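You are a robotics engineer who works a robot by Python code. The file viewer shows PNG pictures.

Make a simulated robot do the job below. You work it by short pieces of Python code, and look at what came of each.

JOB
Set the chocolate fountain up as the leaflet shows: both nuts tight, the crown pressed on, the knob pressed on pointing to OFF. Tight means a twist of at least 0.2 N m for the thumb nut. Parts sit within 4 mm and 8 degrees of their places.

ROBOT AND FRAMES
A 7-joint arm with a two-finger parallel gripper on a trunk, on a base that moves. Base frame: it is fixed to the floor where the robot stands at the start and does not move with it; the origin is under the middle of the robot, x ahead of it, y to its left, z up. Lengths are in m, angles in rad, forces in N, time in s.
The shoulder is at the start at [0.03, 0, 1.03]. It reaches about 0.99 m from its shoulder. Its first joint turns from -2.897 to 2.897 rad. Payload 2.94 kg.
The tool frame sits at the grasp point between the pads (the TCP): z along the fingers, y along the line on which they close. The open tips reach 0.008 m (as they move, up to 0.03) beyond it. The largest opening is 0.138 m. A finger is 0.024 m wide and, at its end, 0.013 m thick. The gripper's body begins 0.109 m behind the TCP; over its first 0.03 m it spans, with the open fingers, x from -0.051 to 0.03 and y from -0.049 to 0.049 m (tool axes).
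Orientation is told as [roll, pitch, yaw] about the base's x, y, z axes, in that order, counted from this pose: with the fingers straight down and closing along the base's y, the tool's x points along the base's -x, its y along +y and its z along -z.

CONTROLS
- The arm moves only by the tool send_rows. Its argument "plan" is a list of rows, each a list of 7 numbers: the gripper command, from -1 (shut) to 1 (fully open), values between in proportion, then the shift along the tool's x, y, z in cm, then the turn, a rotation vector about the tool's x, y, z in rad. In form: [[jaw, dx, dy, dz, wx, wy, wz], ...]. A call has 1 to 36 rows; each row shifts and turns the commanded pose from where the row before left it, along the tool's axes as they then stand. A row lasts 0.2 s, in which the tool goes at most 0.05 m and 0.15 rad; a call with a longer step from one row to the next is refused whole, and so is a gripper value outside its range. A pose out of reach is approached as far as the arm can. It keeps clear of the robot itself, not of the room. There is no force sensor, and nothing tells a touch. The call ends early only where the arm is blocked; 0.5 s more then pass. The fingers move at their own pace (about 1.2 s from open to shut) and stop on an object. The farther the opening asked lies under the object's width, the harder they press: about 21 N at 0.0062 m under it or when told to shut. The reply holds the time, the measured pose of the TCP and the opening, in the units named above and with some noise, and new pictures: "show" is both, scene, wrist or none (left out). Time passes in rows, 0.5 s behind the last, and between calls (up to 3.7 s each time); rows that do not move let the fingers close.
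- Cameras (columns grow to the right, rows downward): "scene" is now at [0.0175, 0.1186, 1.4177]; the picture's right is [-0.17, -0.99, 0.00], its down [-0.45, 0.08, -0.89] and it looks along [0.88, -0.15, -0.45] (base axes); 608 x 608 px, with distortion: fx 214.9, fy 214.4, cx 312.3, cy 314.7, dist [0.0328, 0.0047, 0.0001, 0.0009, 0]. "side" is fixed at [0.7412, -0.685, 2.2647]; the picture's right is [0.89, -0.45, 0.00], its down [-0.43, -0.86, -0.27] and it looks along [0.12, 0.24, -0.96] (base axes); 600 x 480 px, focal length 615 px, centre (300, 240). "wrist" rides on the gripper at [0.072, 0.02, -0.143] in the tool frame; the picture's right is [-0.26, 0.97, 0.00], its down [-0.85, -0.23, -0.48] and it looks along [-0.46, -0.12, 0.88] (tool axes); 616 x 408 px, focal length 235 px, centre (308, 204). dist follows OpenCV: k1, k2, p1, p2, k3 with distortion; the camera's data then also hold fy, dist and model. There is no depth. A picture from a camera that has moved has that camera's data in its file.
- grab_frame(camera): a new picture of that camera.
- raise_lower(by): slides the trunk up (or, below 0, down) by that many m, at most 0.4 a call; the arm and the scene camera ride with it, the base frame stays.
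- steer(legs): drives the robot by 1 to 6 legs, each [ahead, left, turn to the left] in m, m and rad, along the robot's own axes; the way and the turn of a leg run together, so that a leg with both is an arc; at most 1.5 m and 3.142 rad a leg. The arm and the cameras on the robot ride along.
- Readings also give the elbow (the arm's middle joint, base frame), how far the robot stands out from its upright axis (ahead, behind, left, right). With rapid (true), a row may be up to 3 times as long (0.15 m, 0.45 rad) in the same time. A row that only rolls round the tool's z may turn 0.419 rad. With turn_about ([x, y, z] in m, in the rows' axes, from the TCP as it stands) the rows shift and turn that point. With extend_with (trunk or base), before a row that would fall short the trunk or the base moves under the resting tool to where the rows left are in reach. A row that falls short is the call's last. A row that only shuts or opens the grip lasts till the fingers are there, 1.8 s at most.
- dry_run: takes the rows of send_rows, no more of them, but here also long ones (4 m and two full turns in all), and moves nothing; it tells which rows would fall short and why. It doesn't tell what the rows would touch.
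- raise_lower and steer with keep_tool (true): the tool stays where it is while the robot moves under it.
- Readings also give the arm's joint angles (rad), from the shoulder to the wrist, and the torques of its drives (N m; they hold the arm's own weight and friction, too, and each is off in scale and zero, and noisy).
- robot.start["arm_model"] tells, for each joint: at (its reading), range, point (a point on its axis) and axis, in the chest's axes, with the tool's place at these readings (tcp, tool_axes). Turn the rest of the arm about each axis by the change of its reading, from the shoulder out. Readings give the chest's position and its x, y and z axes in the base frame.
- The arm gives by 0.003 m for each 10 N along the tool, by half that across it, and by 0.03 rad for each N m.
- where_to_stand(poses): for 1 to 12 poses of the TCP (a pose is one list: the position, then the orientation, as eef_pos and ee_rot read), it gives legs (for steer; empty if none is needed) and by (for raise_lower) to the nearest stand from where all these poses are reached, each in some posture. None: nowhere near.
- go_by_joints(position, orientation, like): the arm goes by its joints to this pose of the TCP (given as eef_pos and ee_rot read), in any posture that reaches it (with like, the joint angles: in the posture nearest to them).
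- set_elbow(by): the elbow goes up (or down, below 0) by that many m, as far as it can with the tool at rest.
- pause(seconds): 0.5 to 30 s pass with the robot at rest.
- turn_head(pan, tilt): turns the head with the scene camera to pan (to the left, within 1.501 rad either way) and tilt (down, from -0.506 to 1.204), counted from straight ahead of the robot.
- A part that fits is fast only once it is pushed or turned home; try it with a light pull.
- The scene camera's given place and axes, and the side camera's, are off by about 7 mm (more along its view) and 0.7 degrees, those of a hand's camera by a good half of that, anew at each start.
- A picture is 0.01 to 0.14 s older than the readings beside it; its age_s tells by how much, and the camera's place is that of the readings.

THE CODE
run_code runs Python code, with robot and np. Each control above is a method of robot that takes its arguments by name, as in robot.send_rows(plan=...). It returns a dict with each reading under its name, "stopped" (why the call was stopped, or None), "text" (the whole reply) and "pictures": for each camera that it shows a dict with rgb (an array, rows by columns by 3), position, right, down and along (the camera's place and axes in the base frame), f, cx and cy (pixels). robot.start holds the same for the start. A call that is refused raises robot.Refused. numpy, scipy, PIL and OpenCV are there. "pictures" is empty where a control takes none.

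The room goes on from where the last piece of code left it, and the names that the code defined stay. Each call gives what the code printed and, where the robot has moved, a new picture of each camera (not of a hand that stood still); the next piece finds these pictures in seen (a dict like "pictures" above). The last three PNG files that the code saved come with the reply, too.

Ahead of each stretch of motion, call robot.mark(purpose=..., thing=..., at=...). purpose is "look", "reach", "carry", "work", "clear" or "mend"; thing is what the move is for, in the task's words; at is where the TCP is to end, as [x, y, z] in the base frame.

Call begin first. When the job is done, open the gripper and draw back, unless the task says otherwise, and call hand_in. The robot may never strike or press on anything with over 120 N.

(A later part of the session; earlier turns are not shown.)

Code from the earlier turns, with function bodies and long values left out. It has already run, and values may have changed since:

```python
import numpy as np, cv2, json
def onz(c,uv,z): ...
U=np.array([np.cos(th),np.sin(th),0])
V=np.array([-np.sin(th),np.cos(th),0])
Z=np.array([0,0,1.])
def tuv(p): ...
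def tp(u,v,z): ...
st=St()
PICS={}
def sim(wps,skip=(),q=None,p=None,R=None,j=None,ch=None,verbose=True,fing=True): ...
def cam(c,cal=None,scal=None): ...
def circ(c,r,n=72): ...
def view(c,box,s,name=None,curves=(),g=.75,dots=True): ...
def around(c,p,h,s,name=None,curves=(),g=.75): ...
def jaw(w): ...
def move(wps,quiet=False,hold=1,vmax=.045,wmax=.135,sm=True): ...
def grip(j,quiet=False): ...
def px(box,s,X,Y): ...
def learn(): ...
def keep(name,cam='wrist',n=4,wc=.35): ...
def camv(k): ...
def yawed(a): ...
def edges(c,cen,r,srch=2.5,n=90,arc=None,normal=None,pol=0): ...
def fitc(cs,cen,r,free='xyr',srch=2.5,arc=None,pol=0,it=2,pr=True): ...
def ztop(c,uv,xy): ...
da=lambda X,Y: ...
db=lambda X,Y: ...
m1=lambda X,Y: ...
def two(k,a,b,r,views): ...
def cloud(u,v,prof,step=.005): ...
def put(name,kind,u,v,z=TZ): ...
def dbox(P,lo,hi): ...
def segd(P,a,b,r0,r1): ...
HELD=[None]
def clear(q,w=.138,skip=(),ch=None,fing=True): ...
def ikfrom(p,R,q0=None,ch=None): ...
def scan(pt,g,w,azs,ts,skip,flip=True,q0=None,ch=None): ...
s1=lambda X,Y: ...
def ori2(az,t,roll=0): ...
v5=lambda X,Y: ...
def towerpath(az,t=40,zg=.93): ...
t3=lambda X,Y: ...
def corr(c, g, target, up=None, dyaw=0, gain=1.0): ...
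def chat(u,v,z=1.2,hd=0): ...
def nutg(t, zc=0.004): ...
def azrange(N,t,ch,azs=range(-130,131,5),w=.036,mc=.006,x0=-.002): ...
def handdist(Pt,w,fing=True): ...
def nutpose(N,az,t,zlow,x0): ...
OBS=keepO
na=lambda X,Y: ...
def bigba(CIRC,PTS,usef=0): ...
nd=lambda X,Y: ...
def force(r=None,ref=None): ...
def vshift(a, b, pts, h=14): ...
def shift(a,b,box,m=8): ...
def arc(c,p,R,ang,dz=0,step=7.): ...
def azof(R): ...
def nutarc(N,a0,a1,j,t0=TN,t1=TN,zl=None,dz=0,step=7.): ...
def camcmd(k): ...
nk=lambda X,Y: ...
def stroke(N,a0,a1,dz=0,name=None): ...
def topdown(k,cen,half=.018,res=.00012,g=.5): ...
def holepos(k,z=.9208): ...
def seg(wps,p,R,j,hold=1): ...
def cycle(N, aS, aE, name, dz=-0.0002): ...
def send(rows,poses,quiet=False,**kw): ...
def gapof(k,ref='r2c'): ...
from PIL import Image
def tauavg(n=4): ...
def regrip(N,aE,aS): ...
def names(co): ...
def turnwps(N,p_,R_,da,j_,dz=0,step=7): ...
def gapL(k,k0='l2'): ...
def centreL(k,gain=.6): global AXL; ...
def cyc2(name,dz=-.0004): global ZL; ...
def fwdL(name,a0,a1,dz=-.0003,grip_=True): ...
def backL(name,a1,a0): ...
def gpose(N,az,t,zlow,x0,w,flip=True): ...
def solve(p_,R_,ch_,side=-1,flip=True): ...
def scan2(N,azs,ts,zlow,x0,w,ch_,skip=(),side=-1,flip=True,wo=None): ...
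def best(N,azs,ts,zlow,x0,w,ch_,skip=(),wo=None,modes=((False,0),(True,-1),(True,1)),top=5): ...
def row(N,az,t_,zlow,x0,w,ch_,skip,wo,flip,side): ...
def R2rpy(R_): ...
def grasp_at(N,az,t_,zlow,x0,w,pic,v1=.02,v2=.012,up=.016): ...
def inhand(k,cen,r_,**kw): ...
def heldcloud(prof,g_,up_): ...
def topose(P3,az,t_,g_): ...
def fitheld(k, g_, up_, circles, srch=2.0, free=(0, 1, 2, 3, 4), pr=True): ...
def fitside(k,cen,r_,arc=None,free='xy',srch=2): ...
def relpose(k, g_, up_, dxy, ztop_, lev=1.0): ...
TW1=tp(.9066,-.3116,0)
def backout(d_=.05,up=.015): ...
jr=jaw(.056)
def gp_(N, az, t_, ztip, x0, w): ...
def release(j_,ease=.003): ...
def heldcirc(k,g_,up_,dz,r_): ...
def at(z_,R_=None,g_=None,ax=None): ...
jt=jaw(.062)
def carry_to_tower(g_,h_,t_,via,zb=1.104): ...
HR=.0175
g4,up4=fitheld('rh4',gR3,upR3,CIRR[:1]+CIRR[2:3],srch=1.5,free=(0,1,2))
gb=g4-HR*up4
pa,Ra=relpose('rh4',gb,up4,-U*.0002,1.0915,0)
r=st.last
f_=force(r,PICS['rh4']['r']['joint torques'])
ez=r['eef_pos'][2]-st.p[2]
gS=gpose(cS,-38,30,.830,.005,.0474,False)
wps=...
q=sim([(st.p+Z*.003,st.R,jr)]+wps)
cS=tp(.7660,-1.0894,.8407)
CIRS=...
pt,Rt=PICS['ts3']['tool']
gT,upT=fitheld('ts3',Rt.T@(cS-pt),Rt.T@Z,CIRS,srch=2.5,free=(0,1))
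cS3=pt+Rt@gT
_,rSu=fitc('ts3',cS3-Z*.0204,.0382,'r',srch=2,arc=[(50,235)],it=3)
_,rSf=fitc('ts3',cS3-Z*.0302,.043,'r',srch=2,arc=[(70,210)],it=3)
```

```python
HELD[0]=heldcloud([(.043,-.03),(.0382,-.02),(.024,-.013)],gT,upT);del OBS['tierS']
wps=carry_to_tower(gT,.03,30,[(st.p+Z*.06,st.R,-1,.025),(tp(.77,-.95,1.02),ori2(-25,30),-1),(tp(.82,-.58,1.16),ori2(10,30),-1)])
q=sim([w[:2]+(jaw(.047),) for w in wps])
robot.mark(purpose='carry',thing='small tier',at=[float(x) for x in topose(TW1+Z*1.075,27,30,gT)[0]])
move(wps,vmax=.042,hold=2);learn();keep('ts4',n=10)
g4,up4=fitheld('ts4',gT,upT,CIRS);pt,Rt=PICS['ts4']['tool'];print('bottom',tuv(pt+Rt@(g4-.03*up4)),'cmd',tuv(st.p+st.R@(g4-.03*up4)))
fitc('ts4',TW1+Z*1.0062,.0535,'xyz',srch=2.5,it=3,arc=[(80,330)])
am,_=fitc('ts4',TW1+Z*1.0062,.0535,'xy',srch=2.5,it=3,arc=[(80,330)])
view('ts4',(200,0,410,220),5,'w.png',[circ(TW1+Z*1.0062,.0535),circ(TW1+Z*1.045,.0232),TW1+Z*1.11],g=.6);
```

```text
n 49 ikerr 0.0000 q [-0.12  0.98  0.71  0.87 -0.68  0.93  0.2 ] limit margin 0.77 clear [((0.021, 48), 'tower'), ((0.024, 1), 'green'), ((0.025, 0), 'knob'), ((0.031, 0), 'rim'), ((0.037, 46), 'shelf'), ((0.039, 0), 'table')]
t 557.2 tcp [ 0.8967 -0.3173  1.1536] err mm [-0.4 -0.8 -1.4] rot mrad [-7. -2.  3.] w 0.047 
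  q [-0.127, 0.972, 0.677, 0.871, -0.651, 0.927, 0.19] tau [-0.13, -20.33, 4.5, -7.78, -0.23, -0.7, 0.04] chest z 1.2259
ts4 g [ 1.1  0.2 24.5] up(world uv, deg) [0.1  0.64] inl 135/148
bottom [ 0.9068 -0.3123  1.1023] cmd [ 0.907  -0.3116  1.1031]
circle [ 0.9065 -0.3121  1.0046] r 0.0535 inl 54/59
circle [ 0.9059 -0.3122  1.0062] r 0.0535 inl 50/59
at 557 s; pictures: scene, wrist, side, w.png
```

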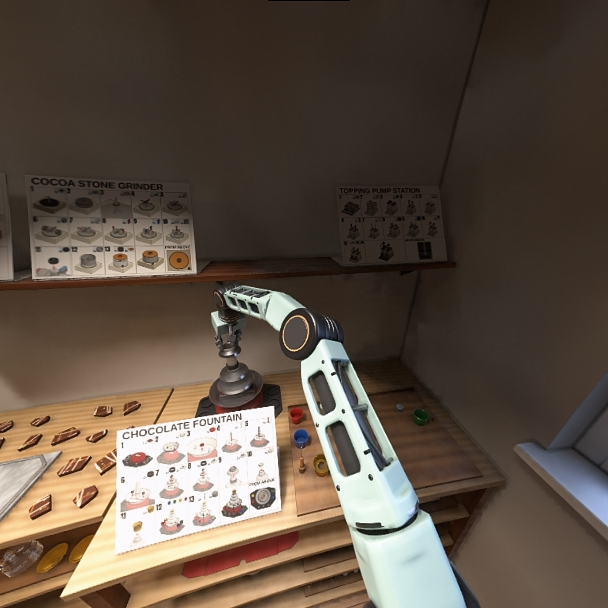

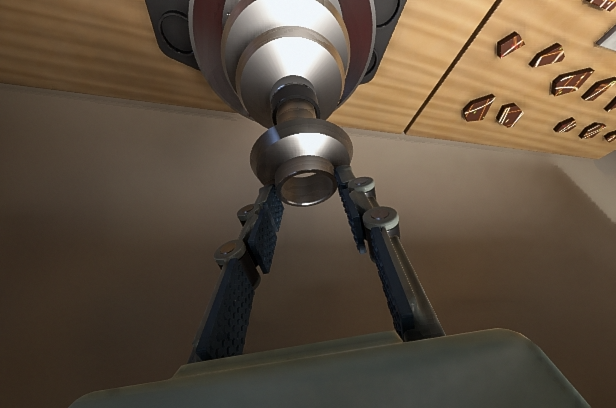

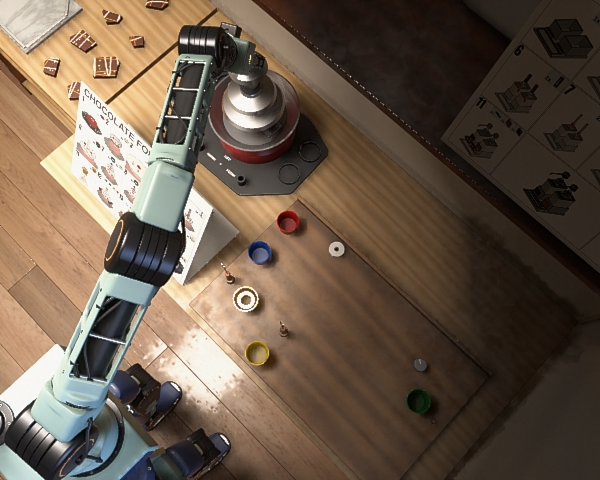

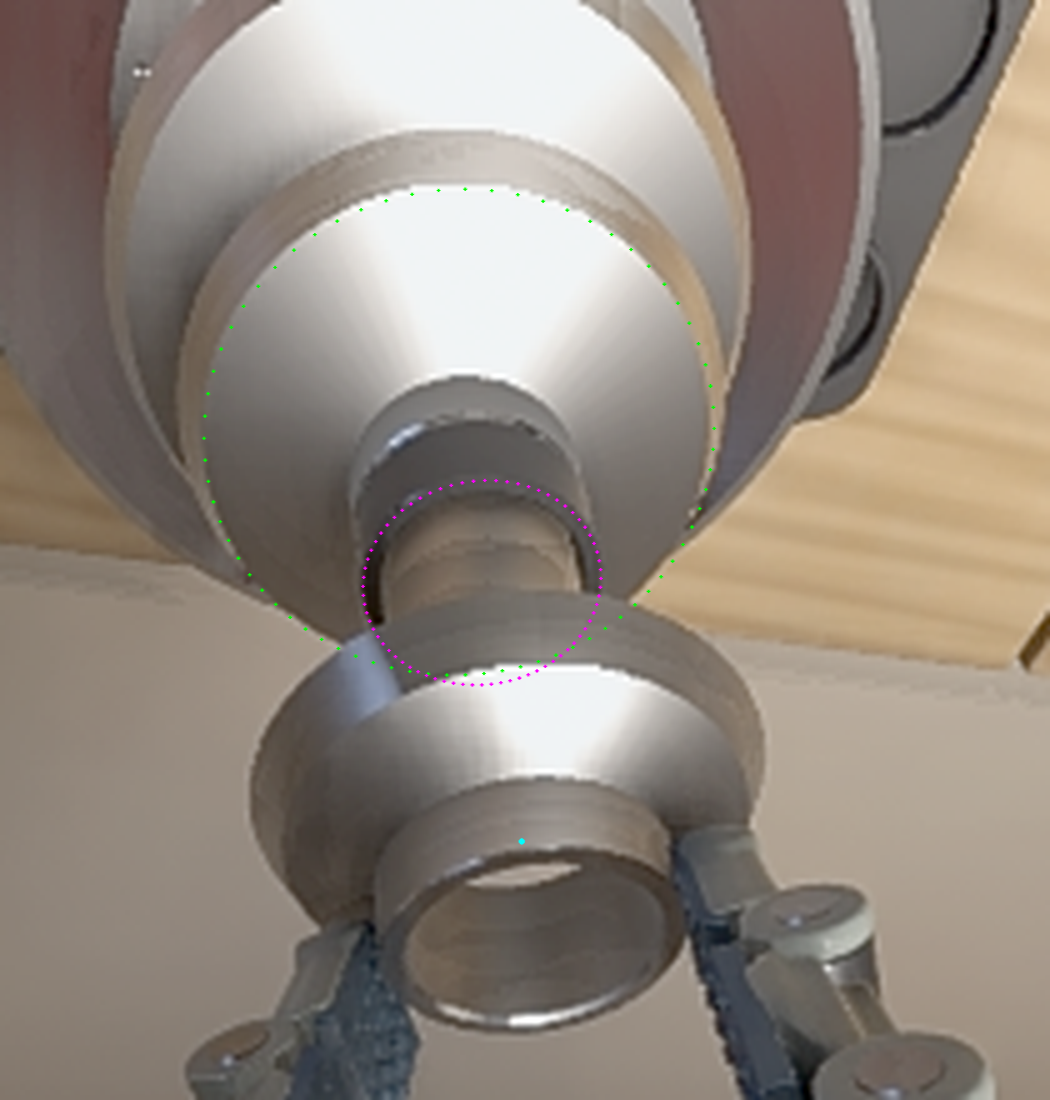

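```python
gb=g4-.03*up4;pa,Ra=relpose('ts4',gb,up4,-U*.0006+V*.0001,1.0895,.5)
move([(pa,Ra,None,.004)],hold=1);r=st.last;f_=force(r,PICS['ts4']['r']['joint torques']);ez=r['eef_pos'][2]-st.p[2];print(f_,ez)
keep('ts5',n=6,wc=0)
if ez<.0018 and f_[2]>-2.3:
    print('cmd axis',tuv(st.p+st.R@gb));ax=(st.p+st.R@gb)*[1,1,0]
    move([at(1.051,None,gb,ax)+(None,.012),at(1.0432,None,gb,ax)+(None,.003)],hold=1)
    keep('ts6',n=8,wc=0);pt,Rt=PICS['ts6']['tool'];print('bottom',tuv(pt+Rt@gb),force(st.last,PICS['ts5']['r']['joint torques']))
view(list(PICS)[-1],(235,110,385,250),7,'w.png',g=.55);
```

```text
t 558.7 tcp [ 0.8961 -0.3187  1.1427] err mm [-0.3 -1.8  0.7] rot mrad [-2. -4.  2.] w 0.047 
  q [-0.101, 0.981, 0.714, 0.915, -0.696, 0.892, 0.222] tau [-0.5, -20.71, 4.73, -7.73, -0.25, -0.71, 0.02] chest z 1.2263
[-0.51  0.32  0.41 -0.1  -0.07 -0.04] 0.0007005148163428121
cmd axis [ 0.9064 -0.3115  1.0903]
t 560.8 tcp [ 0.8955 -0.317   1.0974] err mm [-1.  -0.1  2.5] rot mrad [ 0. -8. -1.] w 0.0464 
  q [-0.099, 1.011, 0.672, 0.986, -0.714, 0.787, 0.26] tau [-0.55, -18.7, 4.65, -5.57, 0.04, 0.19, -0.01] chest z 1.2264
bottom [ 0.9058 -0.3116  1.0457] [-3.37 -1.2  -2.3   0.12 -0.09  0.08]
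at 561 s; pictures: scene, wrist, side, w.png
```

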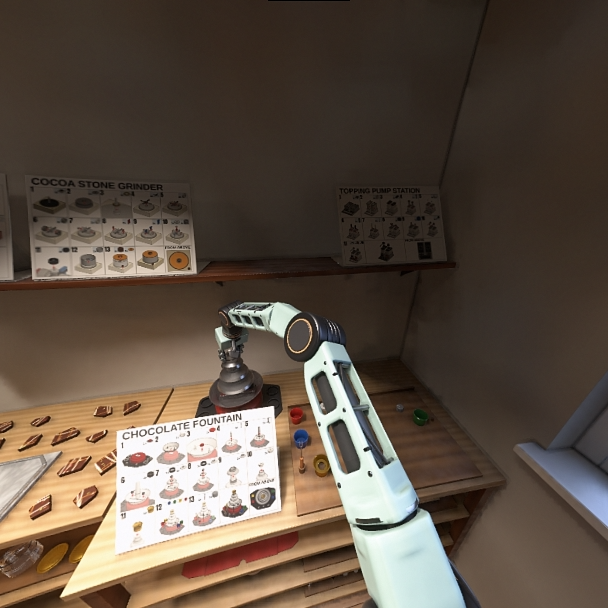

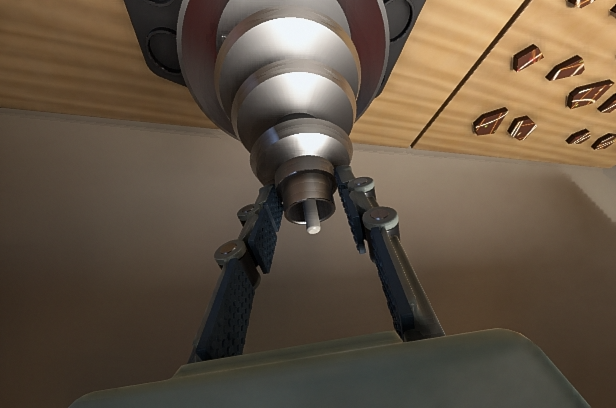

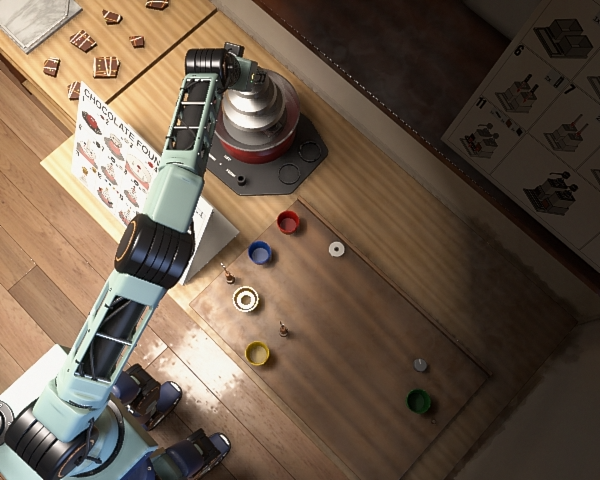

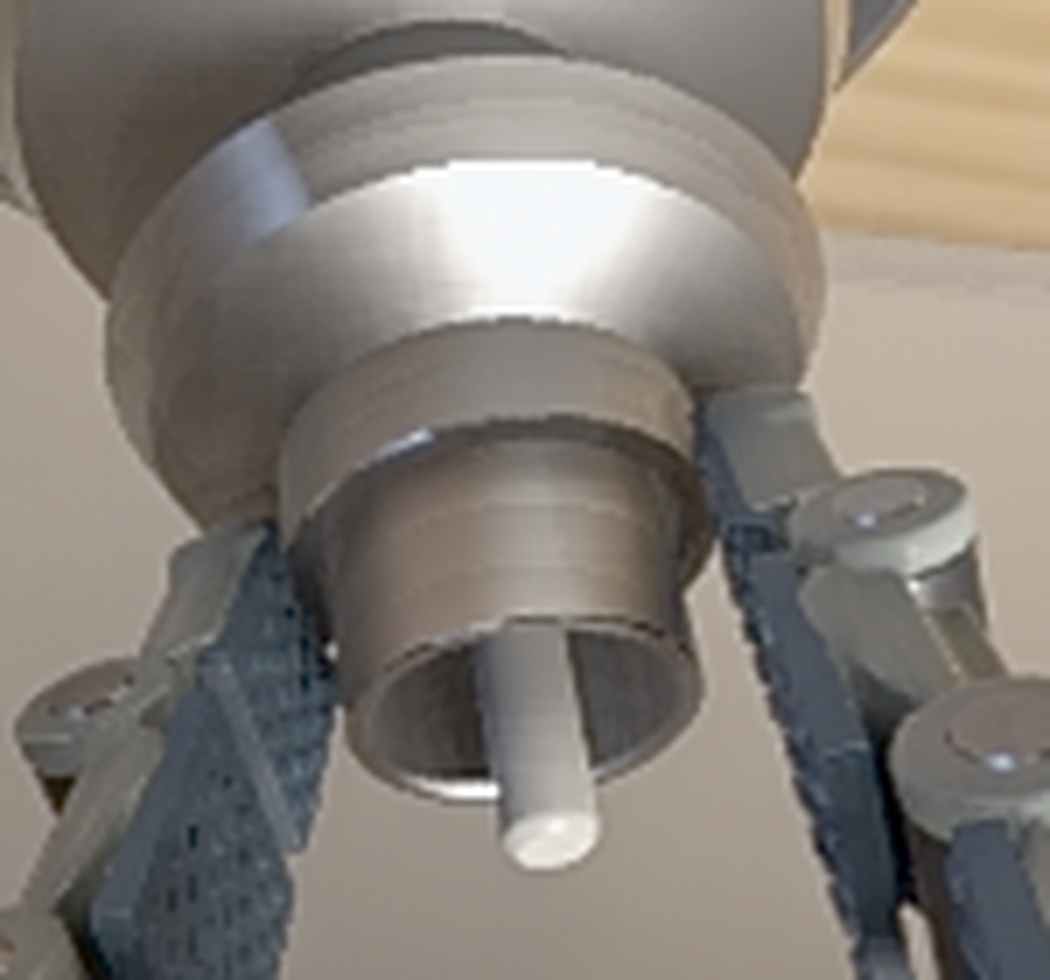

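```python
ttop,_=fitc('ts6',TW1+Z*1.0955,.019,'xy',srch=2,it=3)
fitc('ts6',ttop,.0165,'r',srch=1.5,it=3);fitc('ts6',ttop,.019,'xyz',srch=1.5,it=3)
cc=cam('ts6');b=(235,110)
for z in (1.109,1.110,1.111): print(z,tuv(onz(cc,px(b,7,551,842),z)))
print('pin dia',np.linalg.norm(onz(cc,px(b,7,502,850),1.109)-onz(cc,px(b,7,601,828),1.109)))
cW=tp(.8113,-.6818,.826)
cW,rW=fitc(['tl1','tl2','trav2','rh1','rh2'],cW,.0188,'xyzr',srch=2,it=3)
fitc(['tl1','tl2','trav2'],cW,.0055,'r',srch=1.5,it=3)
ims=[around(k,cW-Z*.006,32,8,None,[circ(cW,rW),circ(cW-Z*.005,rW),circ(cW*[1,1,0]+Z*.8107,.016)],g=.6) for k in ('tl1','tl2','rh1','rh2','rg3','l26a')]
Image.fromarray(np.vstack([np.hstack(ims[:3]),np.hstack(ims[3:])])).save('w.png')
i1=view('rg1',(440,80,560,260),6,g=.8);Image.fromarray(i1[::-1,::-1]).save('w2.png')
```

```text
circle [ 0.9064 -0.3118  1.0955] r 0.0190 inl 49/81
circle [ 0.9064 -0.3118  1.0955] r 0.0162 inl 36/69
circle [ 0.9075 -0.3114  1.0949] r 0.0190 inl 45/81
1.109 [ 0.9087 -0.3106  1.109 ]
1.11 [ 0.9067 -0.3112  1.11  ]
1.111 [ 0.9047 -0.3119  1.111 ]
pin dia 0.010346342770331368
circle [ 0.8103 -0.6829  0.8275] r 0.0188 inl 310/438
circle [ 0.8103 -0.6829  0.8275] r 0.0055 inl 143/270
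box (np.int64(176), np.int64(163)) s 8
box (np.int64(174), np.int64(193)) s 8
box (np.int64(25), np.int64(204)) s 8
box (np.int64(0), np.int64(240)) s 8
box (np.int64(291), np.int64(263)) s 8
box (np.int64(106), np.int64(220)) s 8
at 561 s; pictures: w.png, w2.png
```

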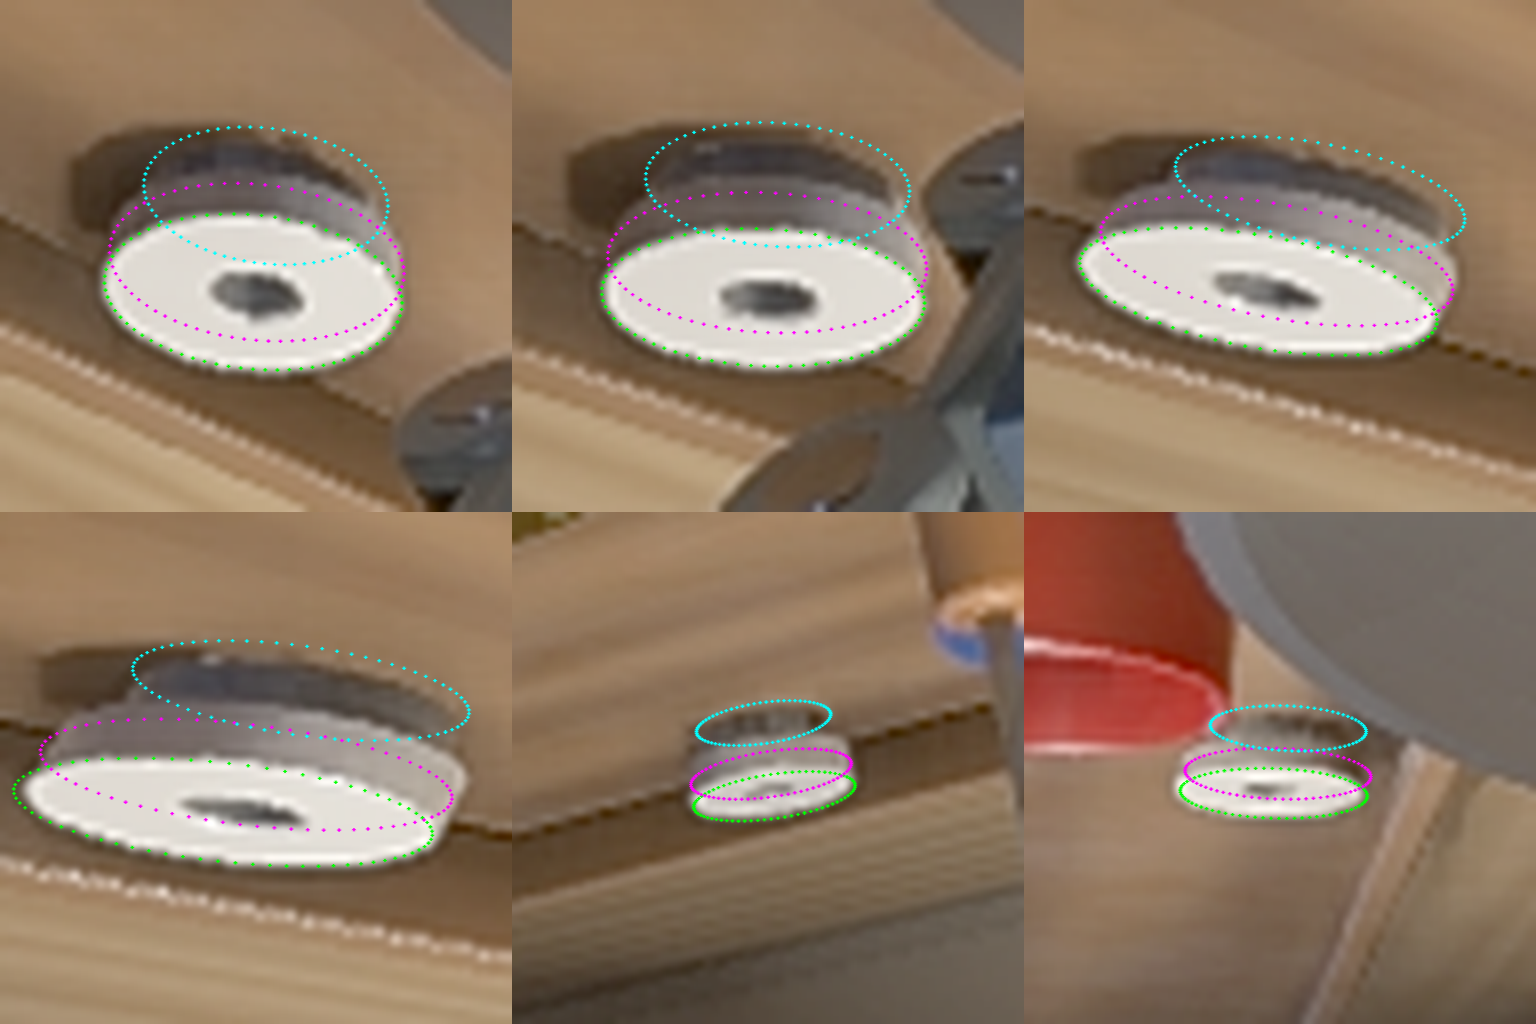

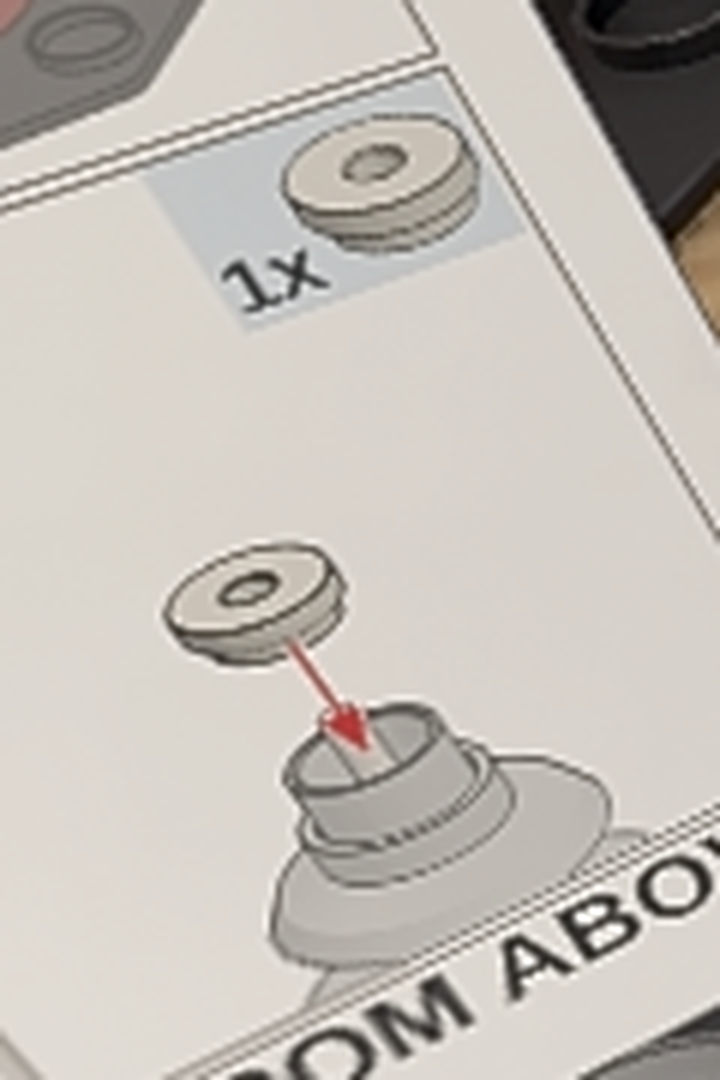

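```python
HELD[0]=None;put('tierSf','tierS',.9066,-.3116,1.045)
gW=gp_(cW,0,26,.8222,.003,.0376);jw=jaw(.050)
wps=[(backout(.05,.02),st.R,jr,.025),(tp(.82,-.48,1.08),ori2(16,28),jw),(tp(.795,-.66,.98),ori2(3,26),None),(gW[0]+Z*.035,gW[1],None,.025)]
q=sim([(st.p+Z*.003,st.R,jr)]+wps);sim([gW+(jw,)],q=q,p=wps[-1][0],R=wps[-1][1],j=jw)
robot.mark(purpose='clear',thing='small tier',at=[float(x) for x in wps[0][0]])
release(jr,.003);keep('ts7',n=4)
robot.mark(purpose='reach',thing='white cap',at=[float(x) for x in gW[0]])
move(wps);learn();keep('wc1',n=8)
cW1,_=fitc('wc1',cW,.0188,'xy',srch=3,it=3);fitc('wc1',cW1,.0188,'xyz',srch=1.5);fitc('wc1',cW1,.0056,'r',srch=1.5)
fitc('wc1',cW1-Z*.007,.0188,'z',srch=2,arc=[(125,235)])
around('wc1',cW1-Z*.006,40,12,'w.png',[circ(cW1,.0188),circ(cW1-Z*.007,.0188),circ(cW1*[1,1,0]+Z*.8115,.015)],g=.6);
```

```text
n 27 ikerr 0.0000 q [ 0.23  0.93  0.18  1.7  -0.81  0.1   0.63] limit margin 0.80 clear [((0.003, 0), 'tierSf'), ((0.008, 0), 'tower'), ((0.022, 0), 'ring2f'), ((0.027, 26), 'white'), ((0.035, 26), 'rim'), ((0.038, 0), 'tierMf')]
n 2 ikerr 0.0000 q [ 0.18  1.01  0.1   1.67 -0.81  0.03  0.66] limit margin 0.88 clear [((0.004, 1), 'white'), ((0.016, 1), 'rim'), ((0.028, 1), 'table'), ((0.055, 1), 'red')]
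t 565.6 tcp [ 0.8004 -0.6845  0.8869] err mm [ 0.6 -1.6  1.5] rot mrad [-3.  1.  6.] w 0.0501 
  q [0.241, 0.93, 0.185, 1.696, -0.794, 0.105, 0.599] tau [-0.34, -16.85, 1.2, -5.35, -0.14, -0.56, 0.11] chest z 1.2263
circle [ 0.8101 -0.6821  0.8275] r 0.0188 inl 66/89
circle [ 0.812  -0.6825  0.8254] r 0.0188 inl 83/89
circle [ 0.8101 -0.6821  0.8275] r 0.0060 inl 46/90
circle [ 0.8101 -0.6821  0.8207] r 0.0188 inl 26/27
box (np.int64(263), np.int64(113)) s 12
at 566 s; pictures: scene, wrist, side, w.png
```

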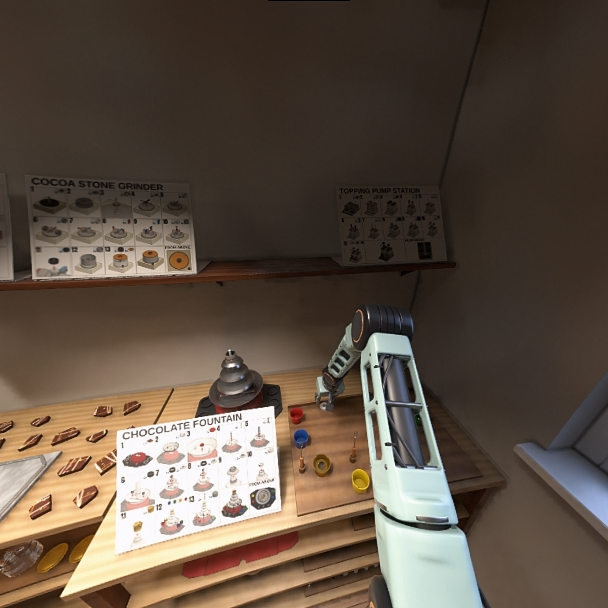

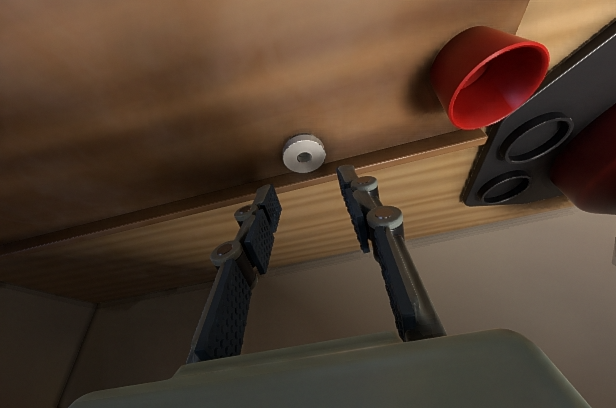

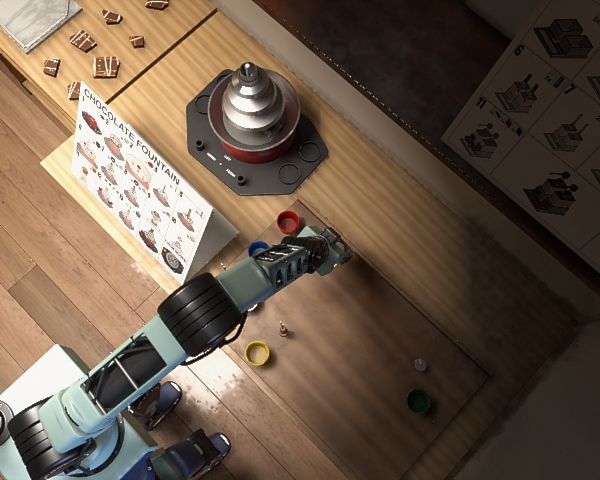

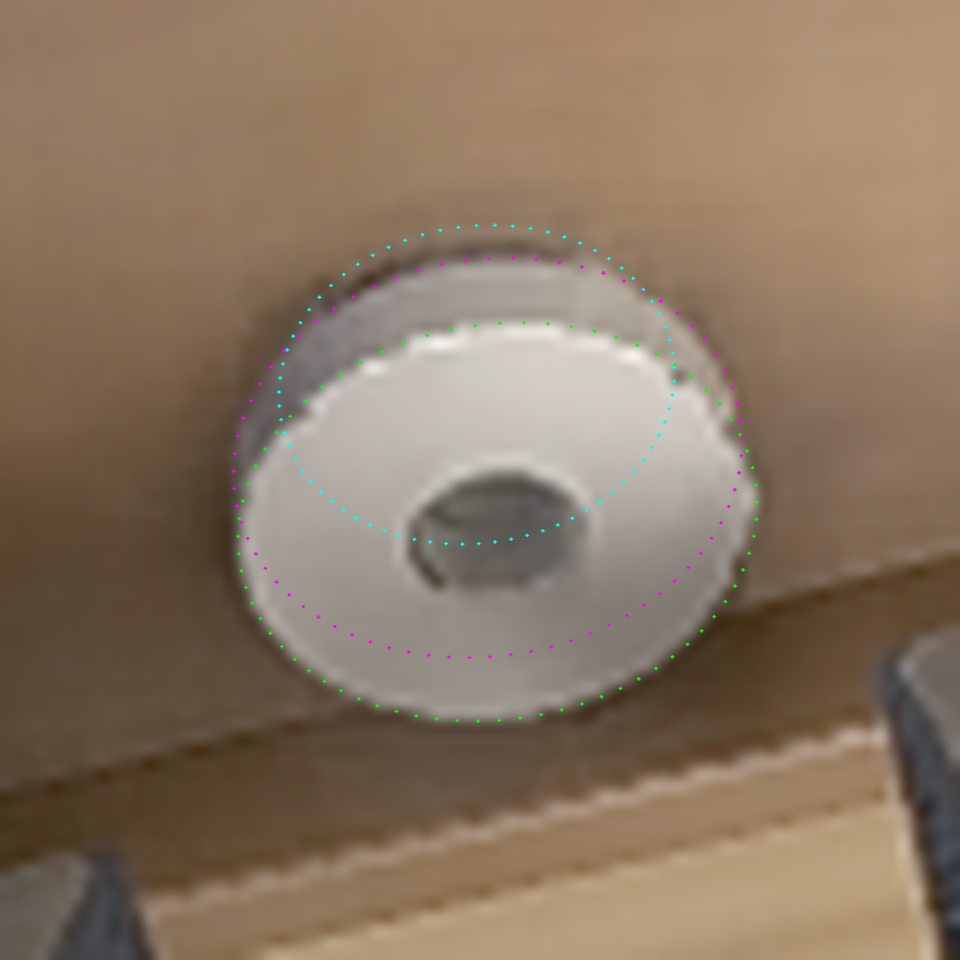

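```python
cW=tp(.8110,-.6823,.8265);off=st.p-PICS['wc1']['tool'][0]
gW=gp_(cW,0,26,.8213,.003,.0376)
move([(gW[0]+off+Z*.014,gW[1],None,.016),(gW[0]+off,gW[1],None,.01)]);keep('wc2',n=8)
grip(-1);keep('wc3',n=10)
CIRW=[(0,.0187,[(-70,70),(125,235)]),(0,.006,[(-180,180)]),(-.007,.0187,[(-55,55)])]
pt,Rt=PICS['wc3']['tool'];gW3,upW3=fitheld('wc3',Rt.T@(cW-pt),Rt.T@Z,CIRW,srch=2,free=(0,1));print(tuv(pt+Rt@gW3))
fitheld('wc3',gW3,upW3,CIRW,srch=1.5,free=(0,1,2))
view('wc3',(270,150,350,220),13,'w.png',[heldcirc('wc3',gW3,upW3,dz,r_) for dz,r_,_ in CIRW]+[heldcirc('wc3',gW3,upW3,-.0158,.0135)],g=.55);
```

```text
t 567.3 tcp [ 0.7999 -0.6813  0.8485] err mm [-0.4  0.2 -0.2] rot mrad [-2.  1. -5.] w 0.0501 
  q [0.164, 1.009, 0.089, 1.667, -0.771, 0.026, 0.632] tau [-0.48, -18.48, 0.58, -4.55, -0.1, -0.35, 0.1] chest z 1.2263
t 568.1 tcp [ 0.7998 -0.6815  0.8485] err mm [-0.4 -0.  -0.2] rot mrad [-3.  1. -5.] w 0.0373 
  q [0.162, 1.009, 0.087, 1.667, -0.771, 0.026, 0.632] tau [-0.21, -18.09, 1.03, -4.99, -0.16, -0.43, 0.05] chest z 1.2263
wc3 g [-0.7  0.6 24.8] up(world uv, deg) [ 0. -0.] inl 101/167
[ 0.8115 -0.681   0.8265]
wc3 g [-0.2  0.8 23.8] up(world uv, deg) [ 0. -0.] inl 102/152
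at 568 s; pictures: scene, wrist, side, w.png
```

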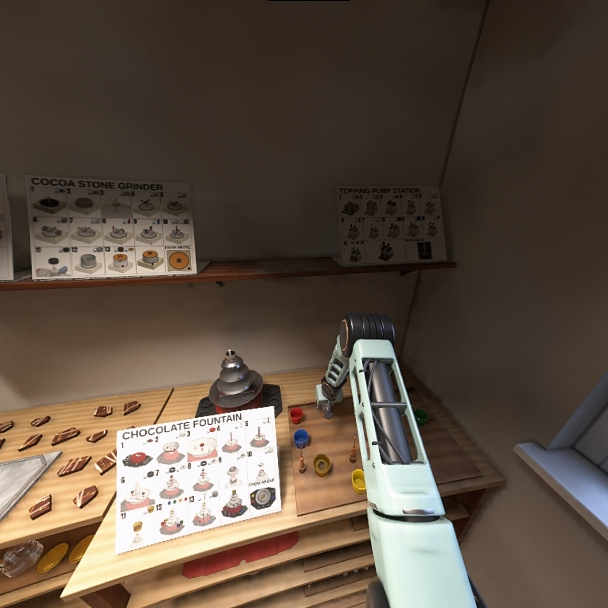

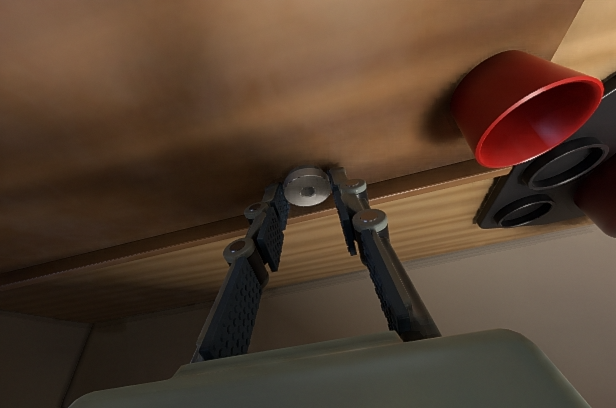

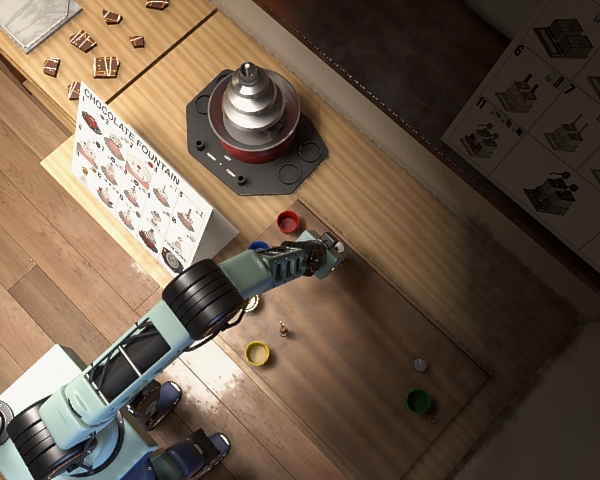

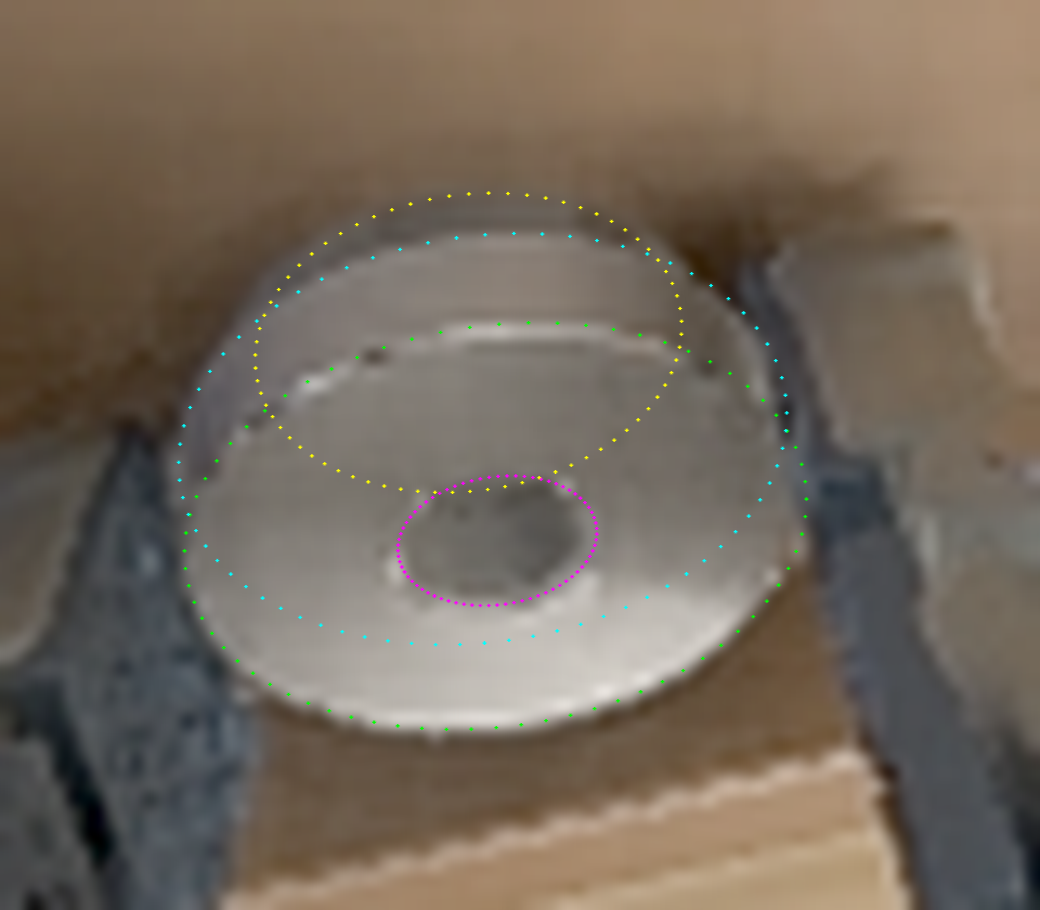

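```python
gW3=np.array([-.0006,.0002,.0246]);HW=.016
HELD[0]=heldcloud([(.015,-HW),(.0188,-.007),(.0188,0)],gW3,upW3);del OBS['white']
top=topose(TW1+Z*(1.136+HW),27,26,gW3);low=topose(TW1+Z*(1.123+HW),27,26,gW3)
wps=[(st.p+Z*.05,st.R,-1,.025),(tp(.80,-.62,1.03),ori2(8,26),-1),(tp(.83,-.47,1.165),ori2(20,26),-1),(top[0]-U*.02-V*.03,ori2(26,26),-1),top+(-1,.025),low+(-1,.008)]
q=sim([w[:2]+(jaw(.037),) for w in wps])
robot.mark(purpose='carry',thing='white cap',at=[float(x) for x in topose(TW1+Z*1.1025,27,26,gW3)[0]])
move(wps,hold=2);learn();keep('wc4',n=12)
g4,up4=fitheld('wc4',gW3,upW3,CIRW,srch=1.5,free=(0,1));pt,Rt=PICS['wc4']['tool'];print('bottom',tuv(pt+Rt@(g4-HW*up4)),'cmd',tuv(st.p+st.R@(g4-HW*up4)))
tt,_=fitc('wc4',TW1+Z*1.0955,.019,'xy',srch=1.5,arc=[(100,315)])
fitc('wc4',TW1+Z*1.0552,.0382,'xyz',srch=2.5,it=3,arc=[(70,340)])
view('wc4',(265,120,350,215),11,'w.png',[circ(TW1+Z*1.0955,.019),circ(TW1+Z*1.110,.005)]+[heldcirc('wc4',g4,up4,dz,r_) for dz,r_ in ((0,.0187),(-HW,.0135),(0,.006))],g=.55);
```

```text
n 32 ikerr 0.0000 q [-0.17  1.05  0.73  0.67 -0.68  1.11  0.14] limit margin 0.59 clear [((0.01, 0), 'rim'), ((0.016, 31), 'tower'), ((0.029, 30), 'shelf'), ((0.037, 0), 'table'), ((0.047, 31), 'tierSf')]
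t 572.6 tcp [ 0.8955 -0.3161  1.1618] err mm [-1.1  0.8  0.9] rot mrad [-5. -3. -4.] w 0.0373 
  q [-0.176, 1.045, 0.721, 0.681, -0.677, 1.103, 0.148] tau [-0.3, -20.76, 3.62, -6.74, -0.27, -0.66, 0.05] chest z 1.2268
wc4 g [-0.5  0.7 24.5] up(world uv, deg) [-0.12  0.09] inl 84/147
bottom [ 0.9055 -0.3108  1.1236] cmd [ 0.9061 -0.3111  1.1231]
circle [ 0.9062 -0.3115  1.0955] r 0.0190 inl 29/47
circle [ 0.9059 -0.3117  1.0534] r 0.0382 inl 55/61
at 573 s; pictures: scene, wrist, side, w.png
```

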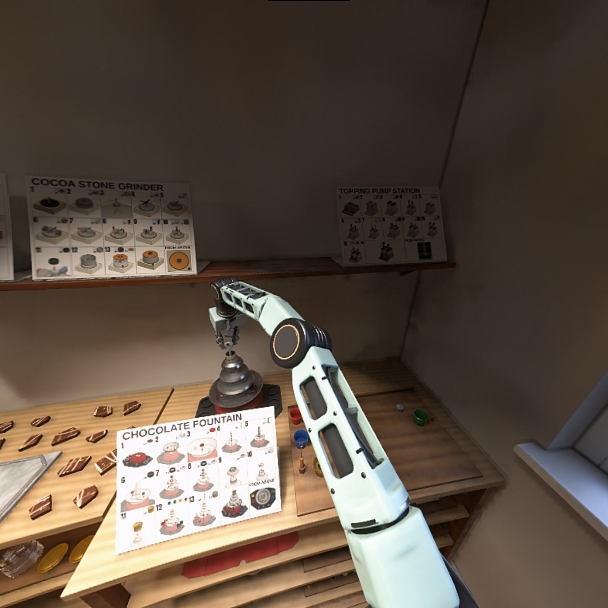

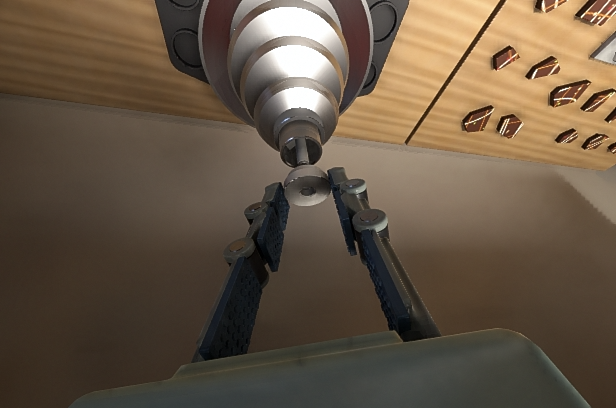

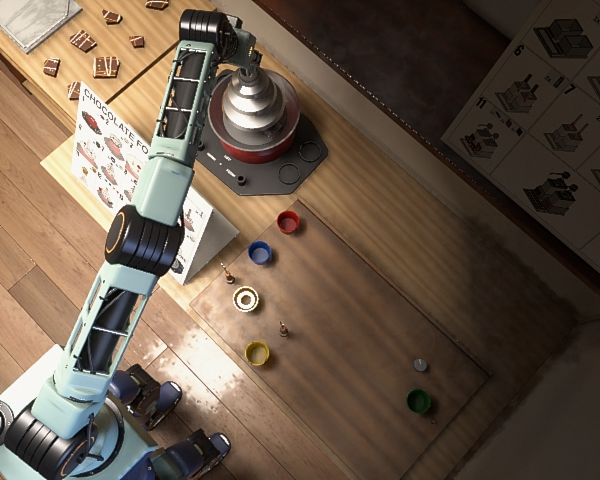

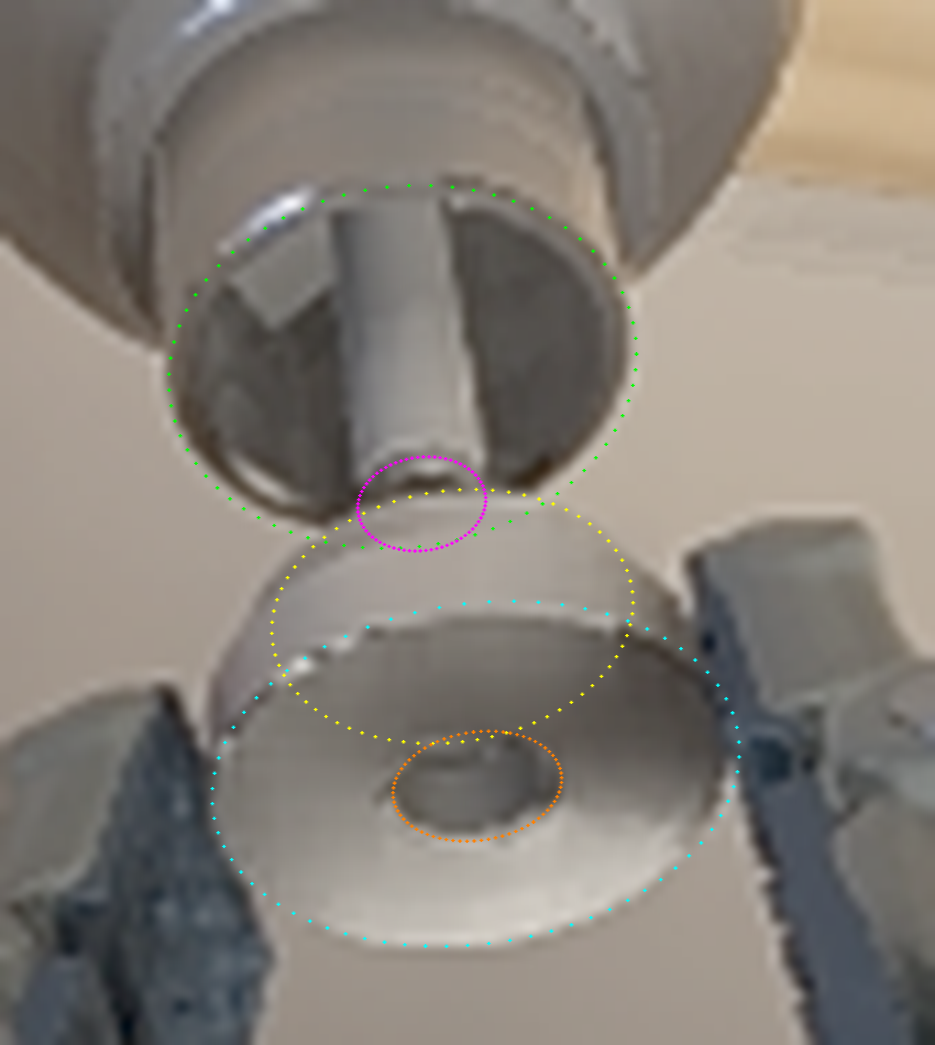

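```python
g4=g4-np.array([0,.0004,0]);gb=g4-HW*up4
pa,Ra=relpose('wc4',gb,up4,U*.0003-V*.0003,1.1062,0)
move([(pa+Z*.007,Ra,None,.006),(pa,Ra,None,.0025)],hold=1);r=st.last;f_=force(r,PICS['wc4']['r']['joint torques']);ez=r['eef_pos'][2]-st.p[2];print(f_,ez)
keep('wc5',n=8,wc=0);pt,Rt=PICS['wc5']['tool'];print('bottom',tuv(pt+Rt@gb),'inhand',shift(PICS['wc4'],PICS['wc5'],(290,183,326,208)))
view('wc5',(265,120,350,215),11,'w.png',[circ(TW1+Z*1.0955,.019),circ(TW1+Z*1.110,.005)]+[heldcirc('wc5',g4,up4,dz,r_) for dz,r_ in ((0,.0187),(-HW,.0135),(0,.006))],g=.55);
```

```text
t 574.3 tcp [ 0.896  -0.3173  1.1434] err mm [-0.7 -0.2 -0.1] rot mrad [-3. -2. -3.] w 0.0373 
  q [-0.164, 1.049, 0.712, 0.731, -0.679, 1.056, 0.164] tau [-0.15, -21.53, 4.45, -6.59, -0.2, -0.64, 0.03] chest z 1.2268
[-1.17 -0.38  0.92  0.11 -0.09  0.06] -0.00013792150802260927
bottom [ 0.9059 -0.3121  1.1056] inhand [-0.0366 -0.0288]
at 574 s; pictures: scene, wrist, side, w.png
```

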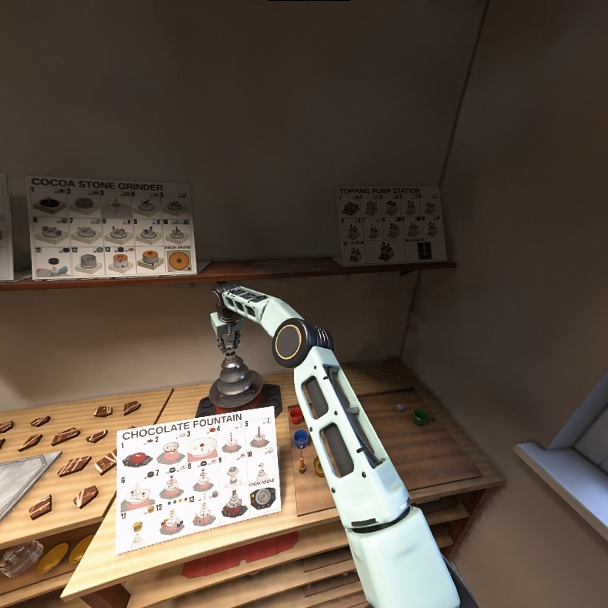

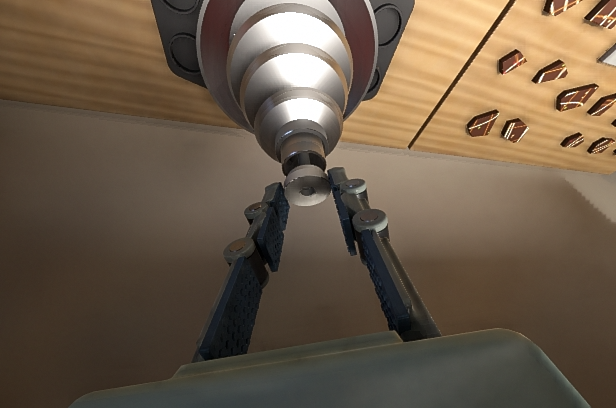

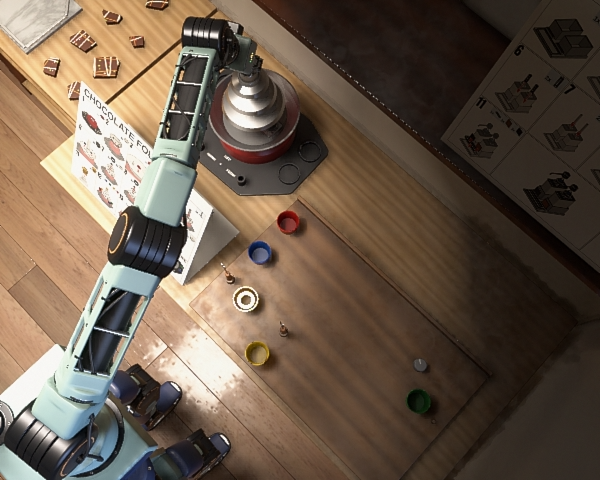

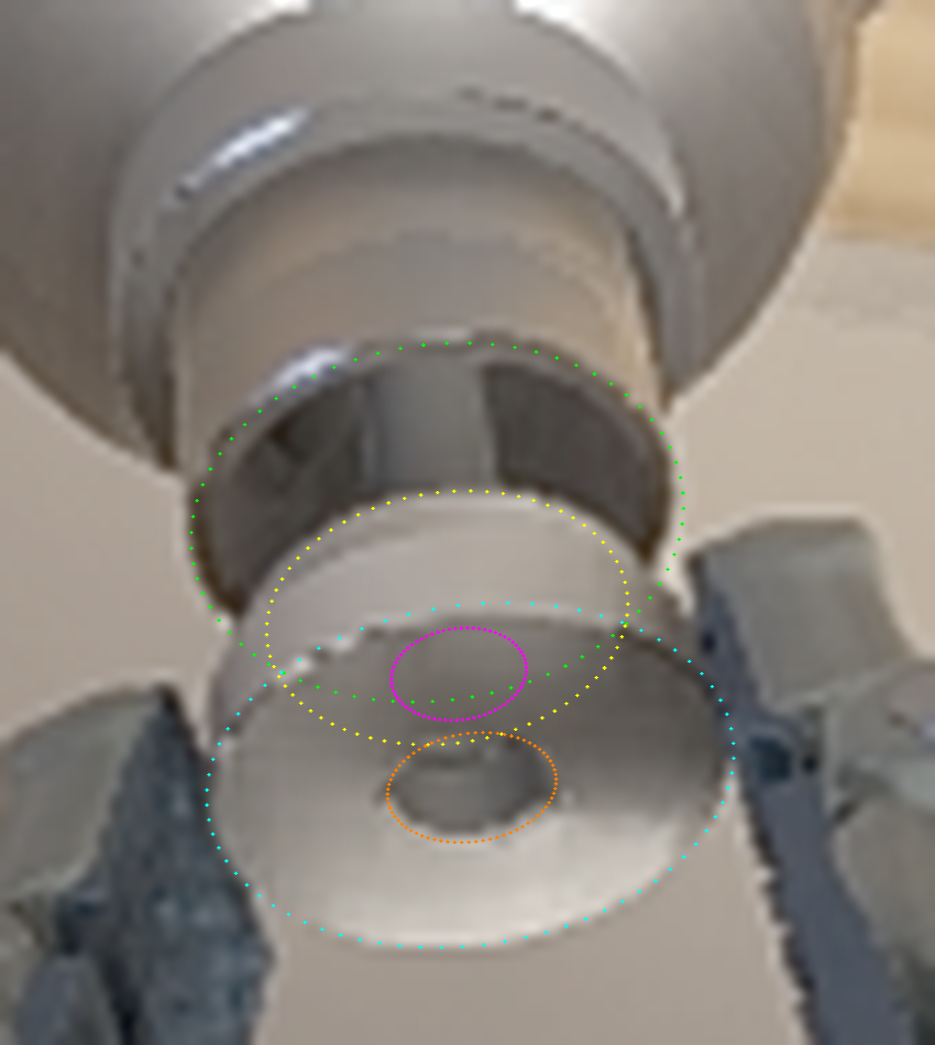

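```python
move([(st.p-Z*.0095,None,None,.005),(st.p-Z*.0215,None,None,.003)],hold=1);r=st.last;f_=force(r,PICS['wc5']['r']['joint torques']);print(f_)
keep('wc6',n=8,wc=0);pt,Rt=PICS['wc6']['tool'];print('top',tuv(pt+Rt@g4),'inhand',shift(PICS['wc4'],PICS['wc6'],(290,197,326,208)))
view('wc6',(265,130,350,225),11,'w.png',[circ(TW1+Z*1.0955,.019),circ(TW1+Z*1.110,.005)],g=.55);
```

```text
t 576.2 tcp [ 0.8961 -0.3173  1.1261] err mm [-0.6 -0.2  4. ] rot mrad [-1. -4. -4.] w 0.0373 
  q [-0.154, 1.056, 0.7, 0.775, -0.682, 1.007, 0.18] tau [-0.23, -18.62, 3.56, -5.17, -0.14, -0.25, 0.05] chest z 1.2269
[ 0.34  0.19 -3.94 -0.03  0.   -0.04]
top [ 0.906  -0.312   1.1043] inhand [-0.2075  0.1811]
at 576 s; pictures: scene, wrist, side, w.png
```

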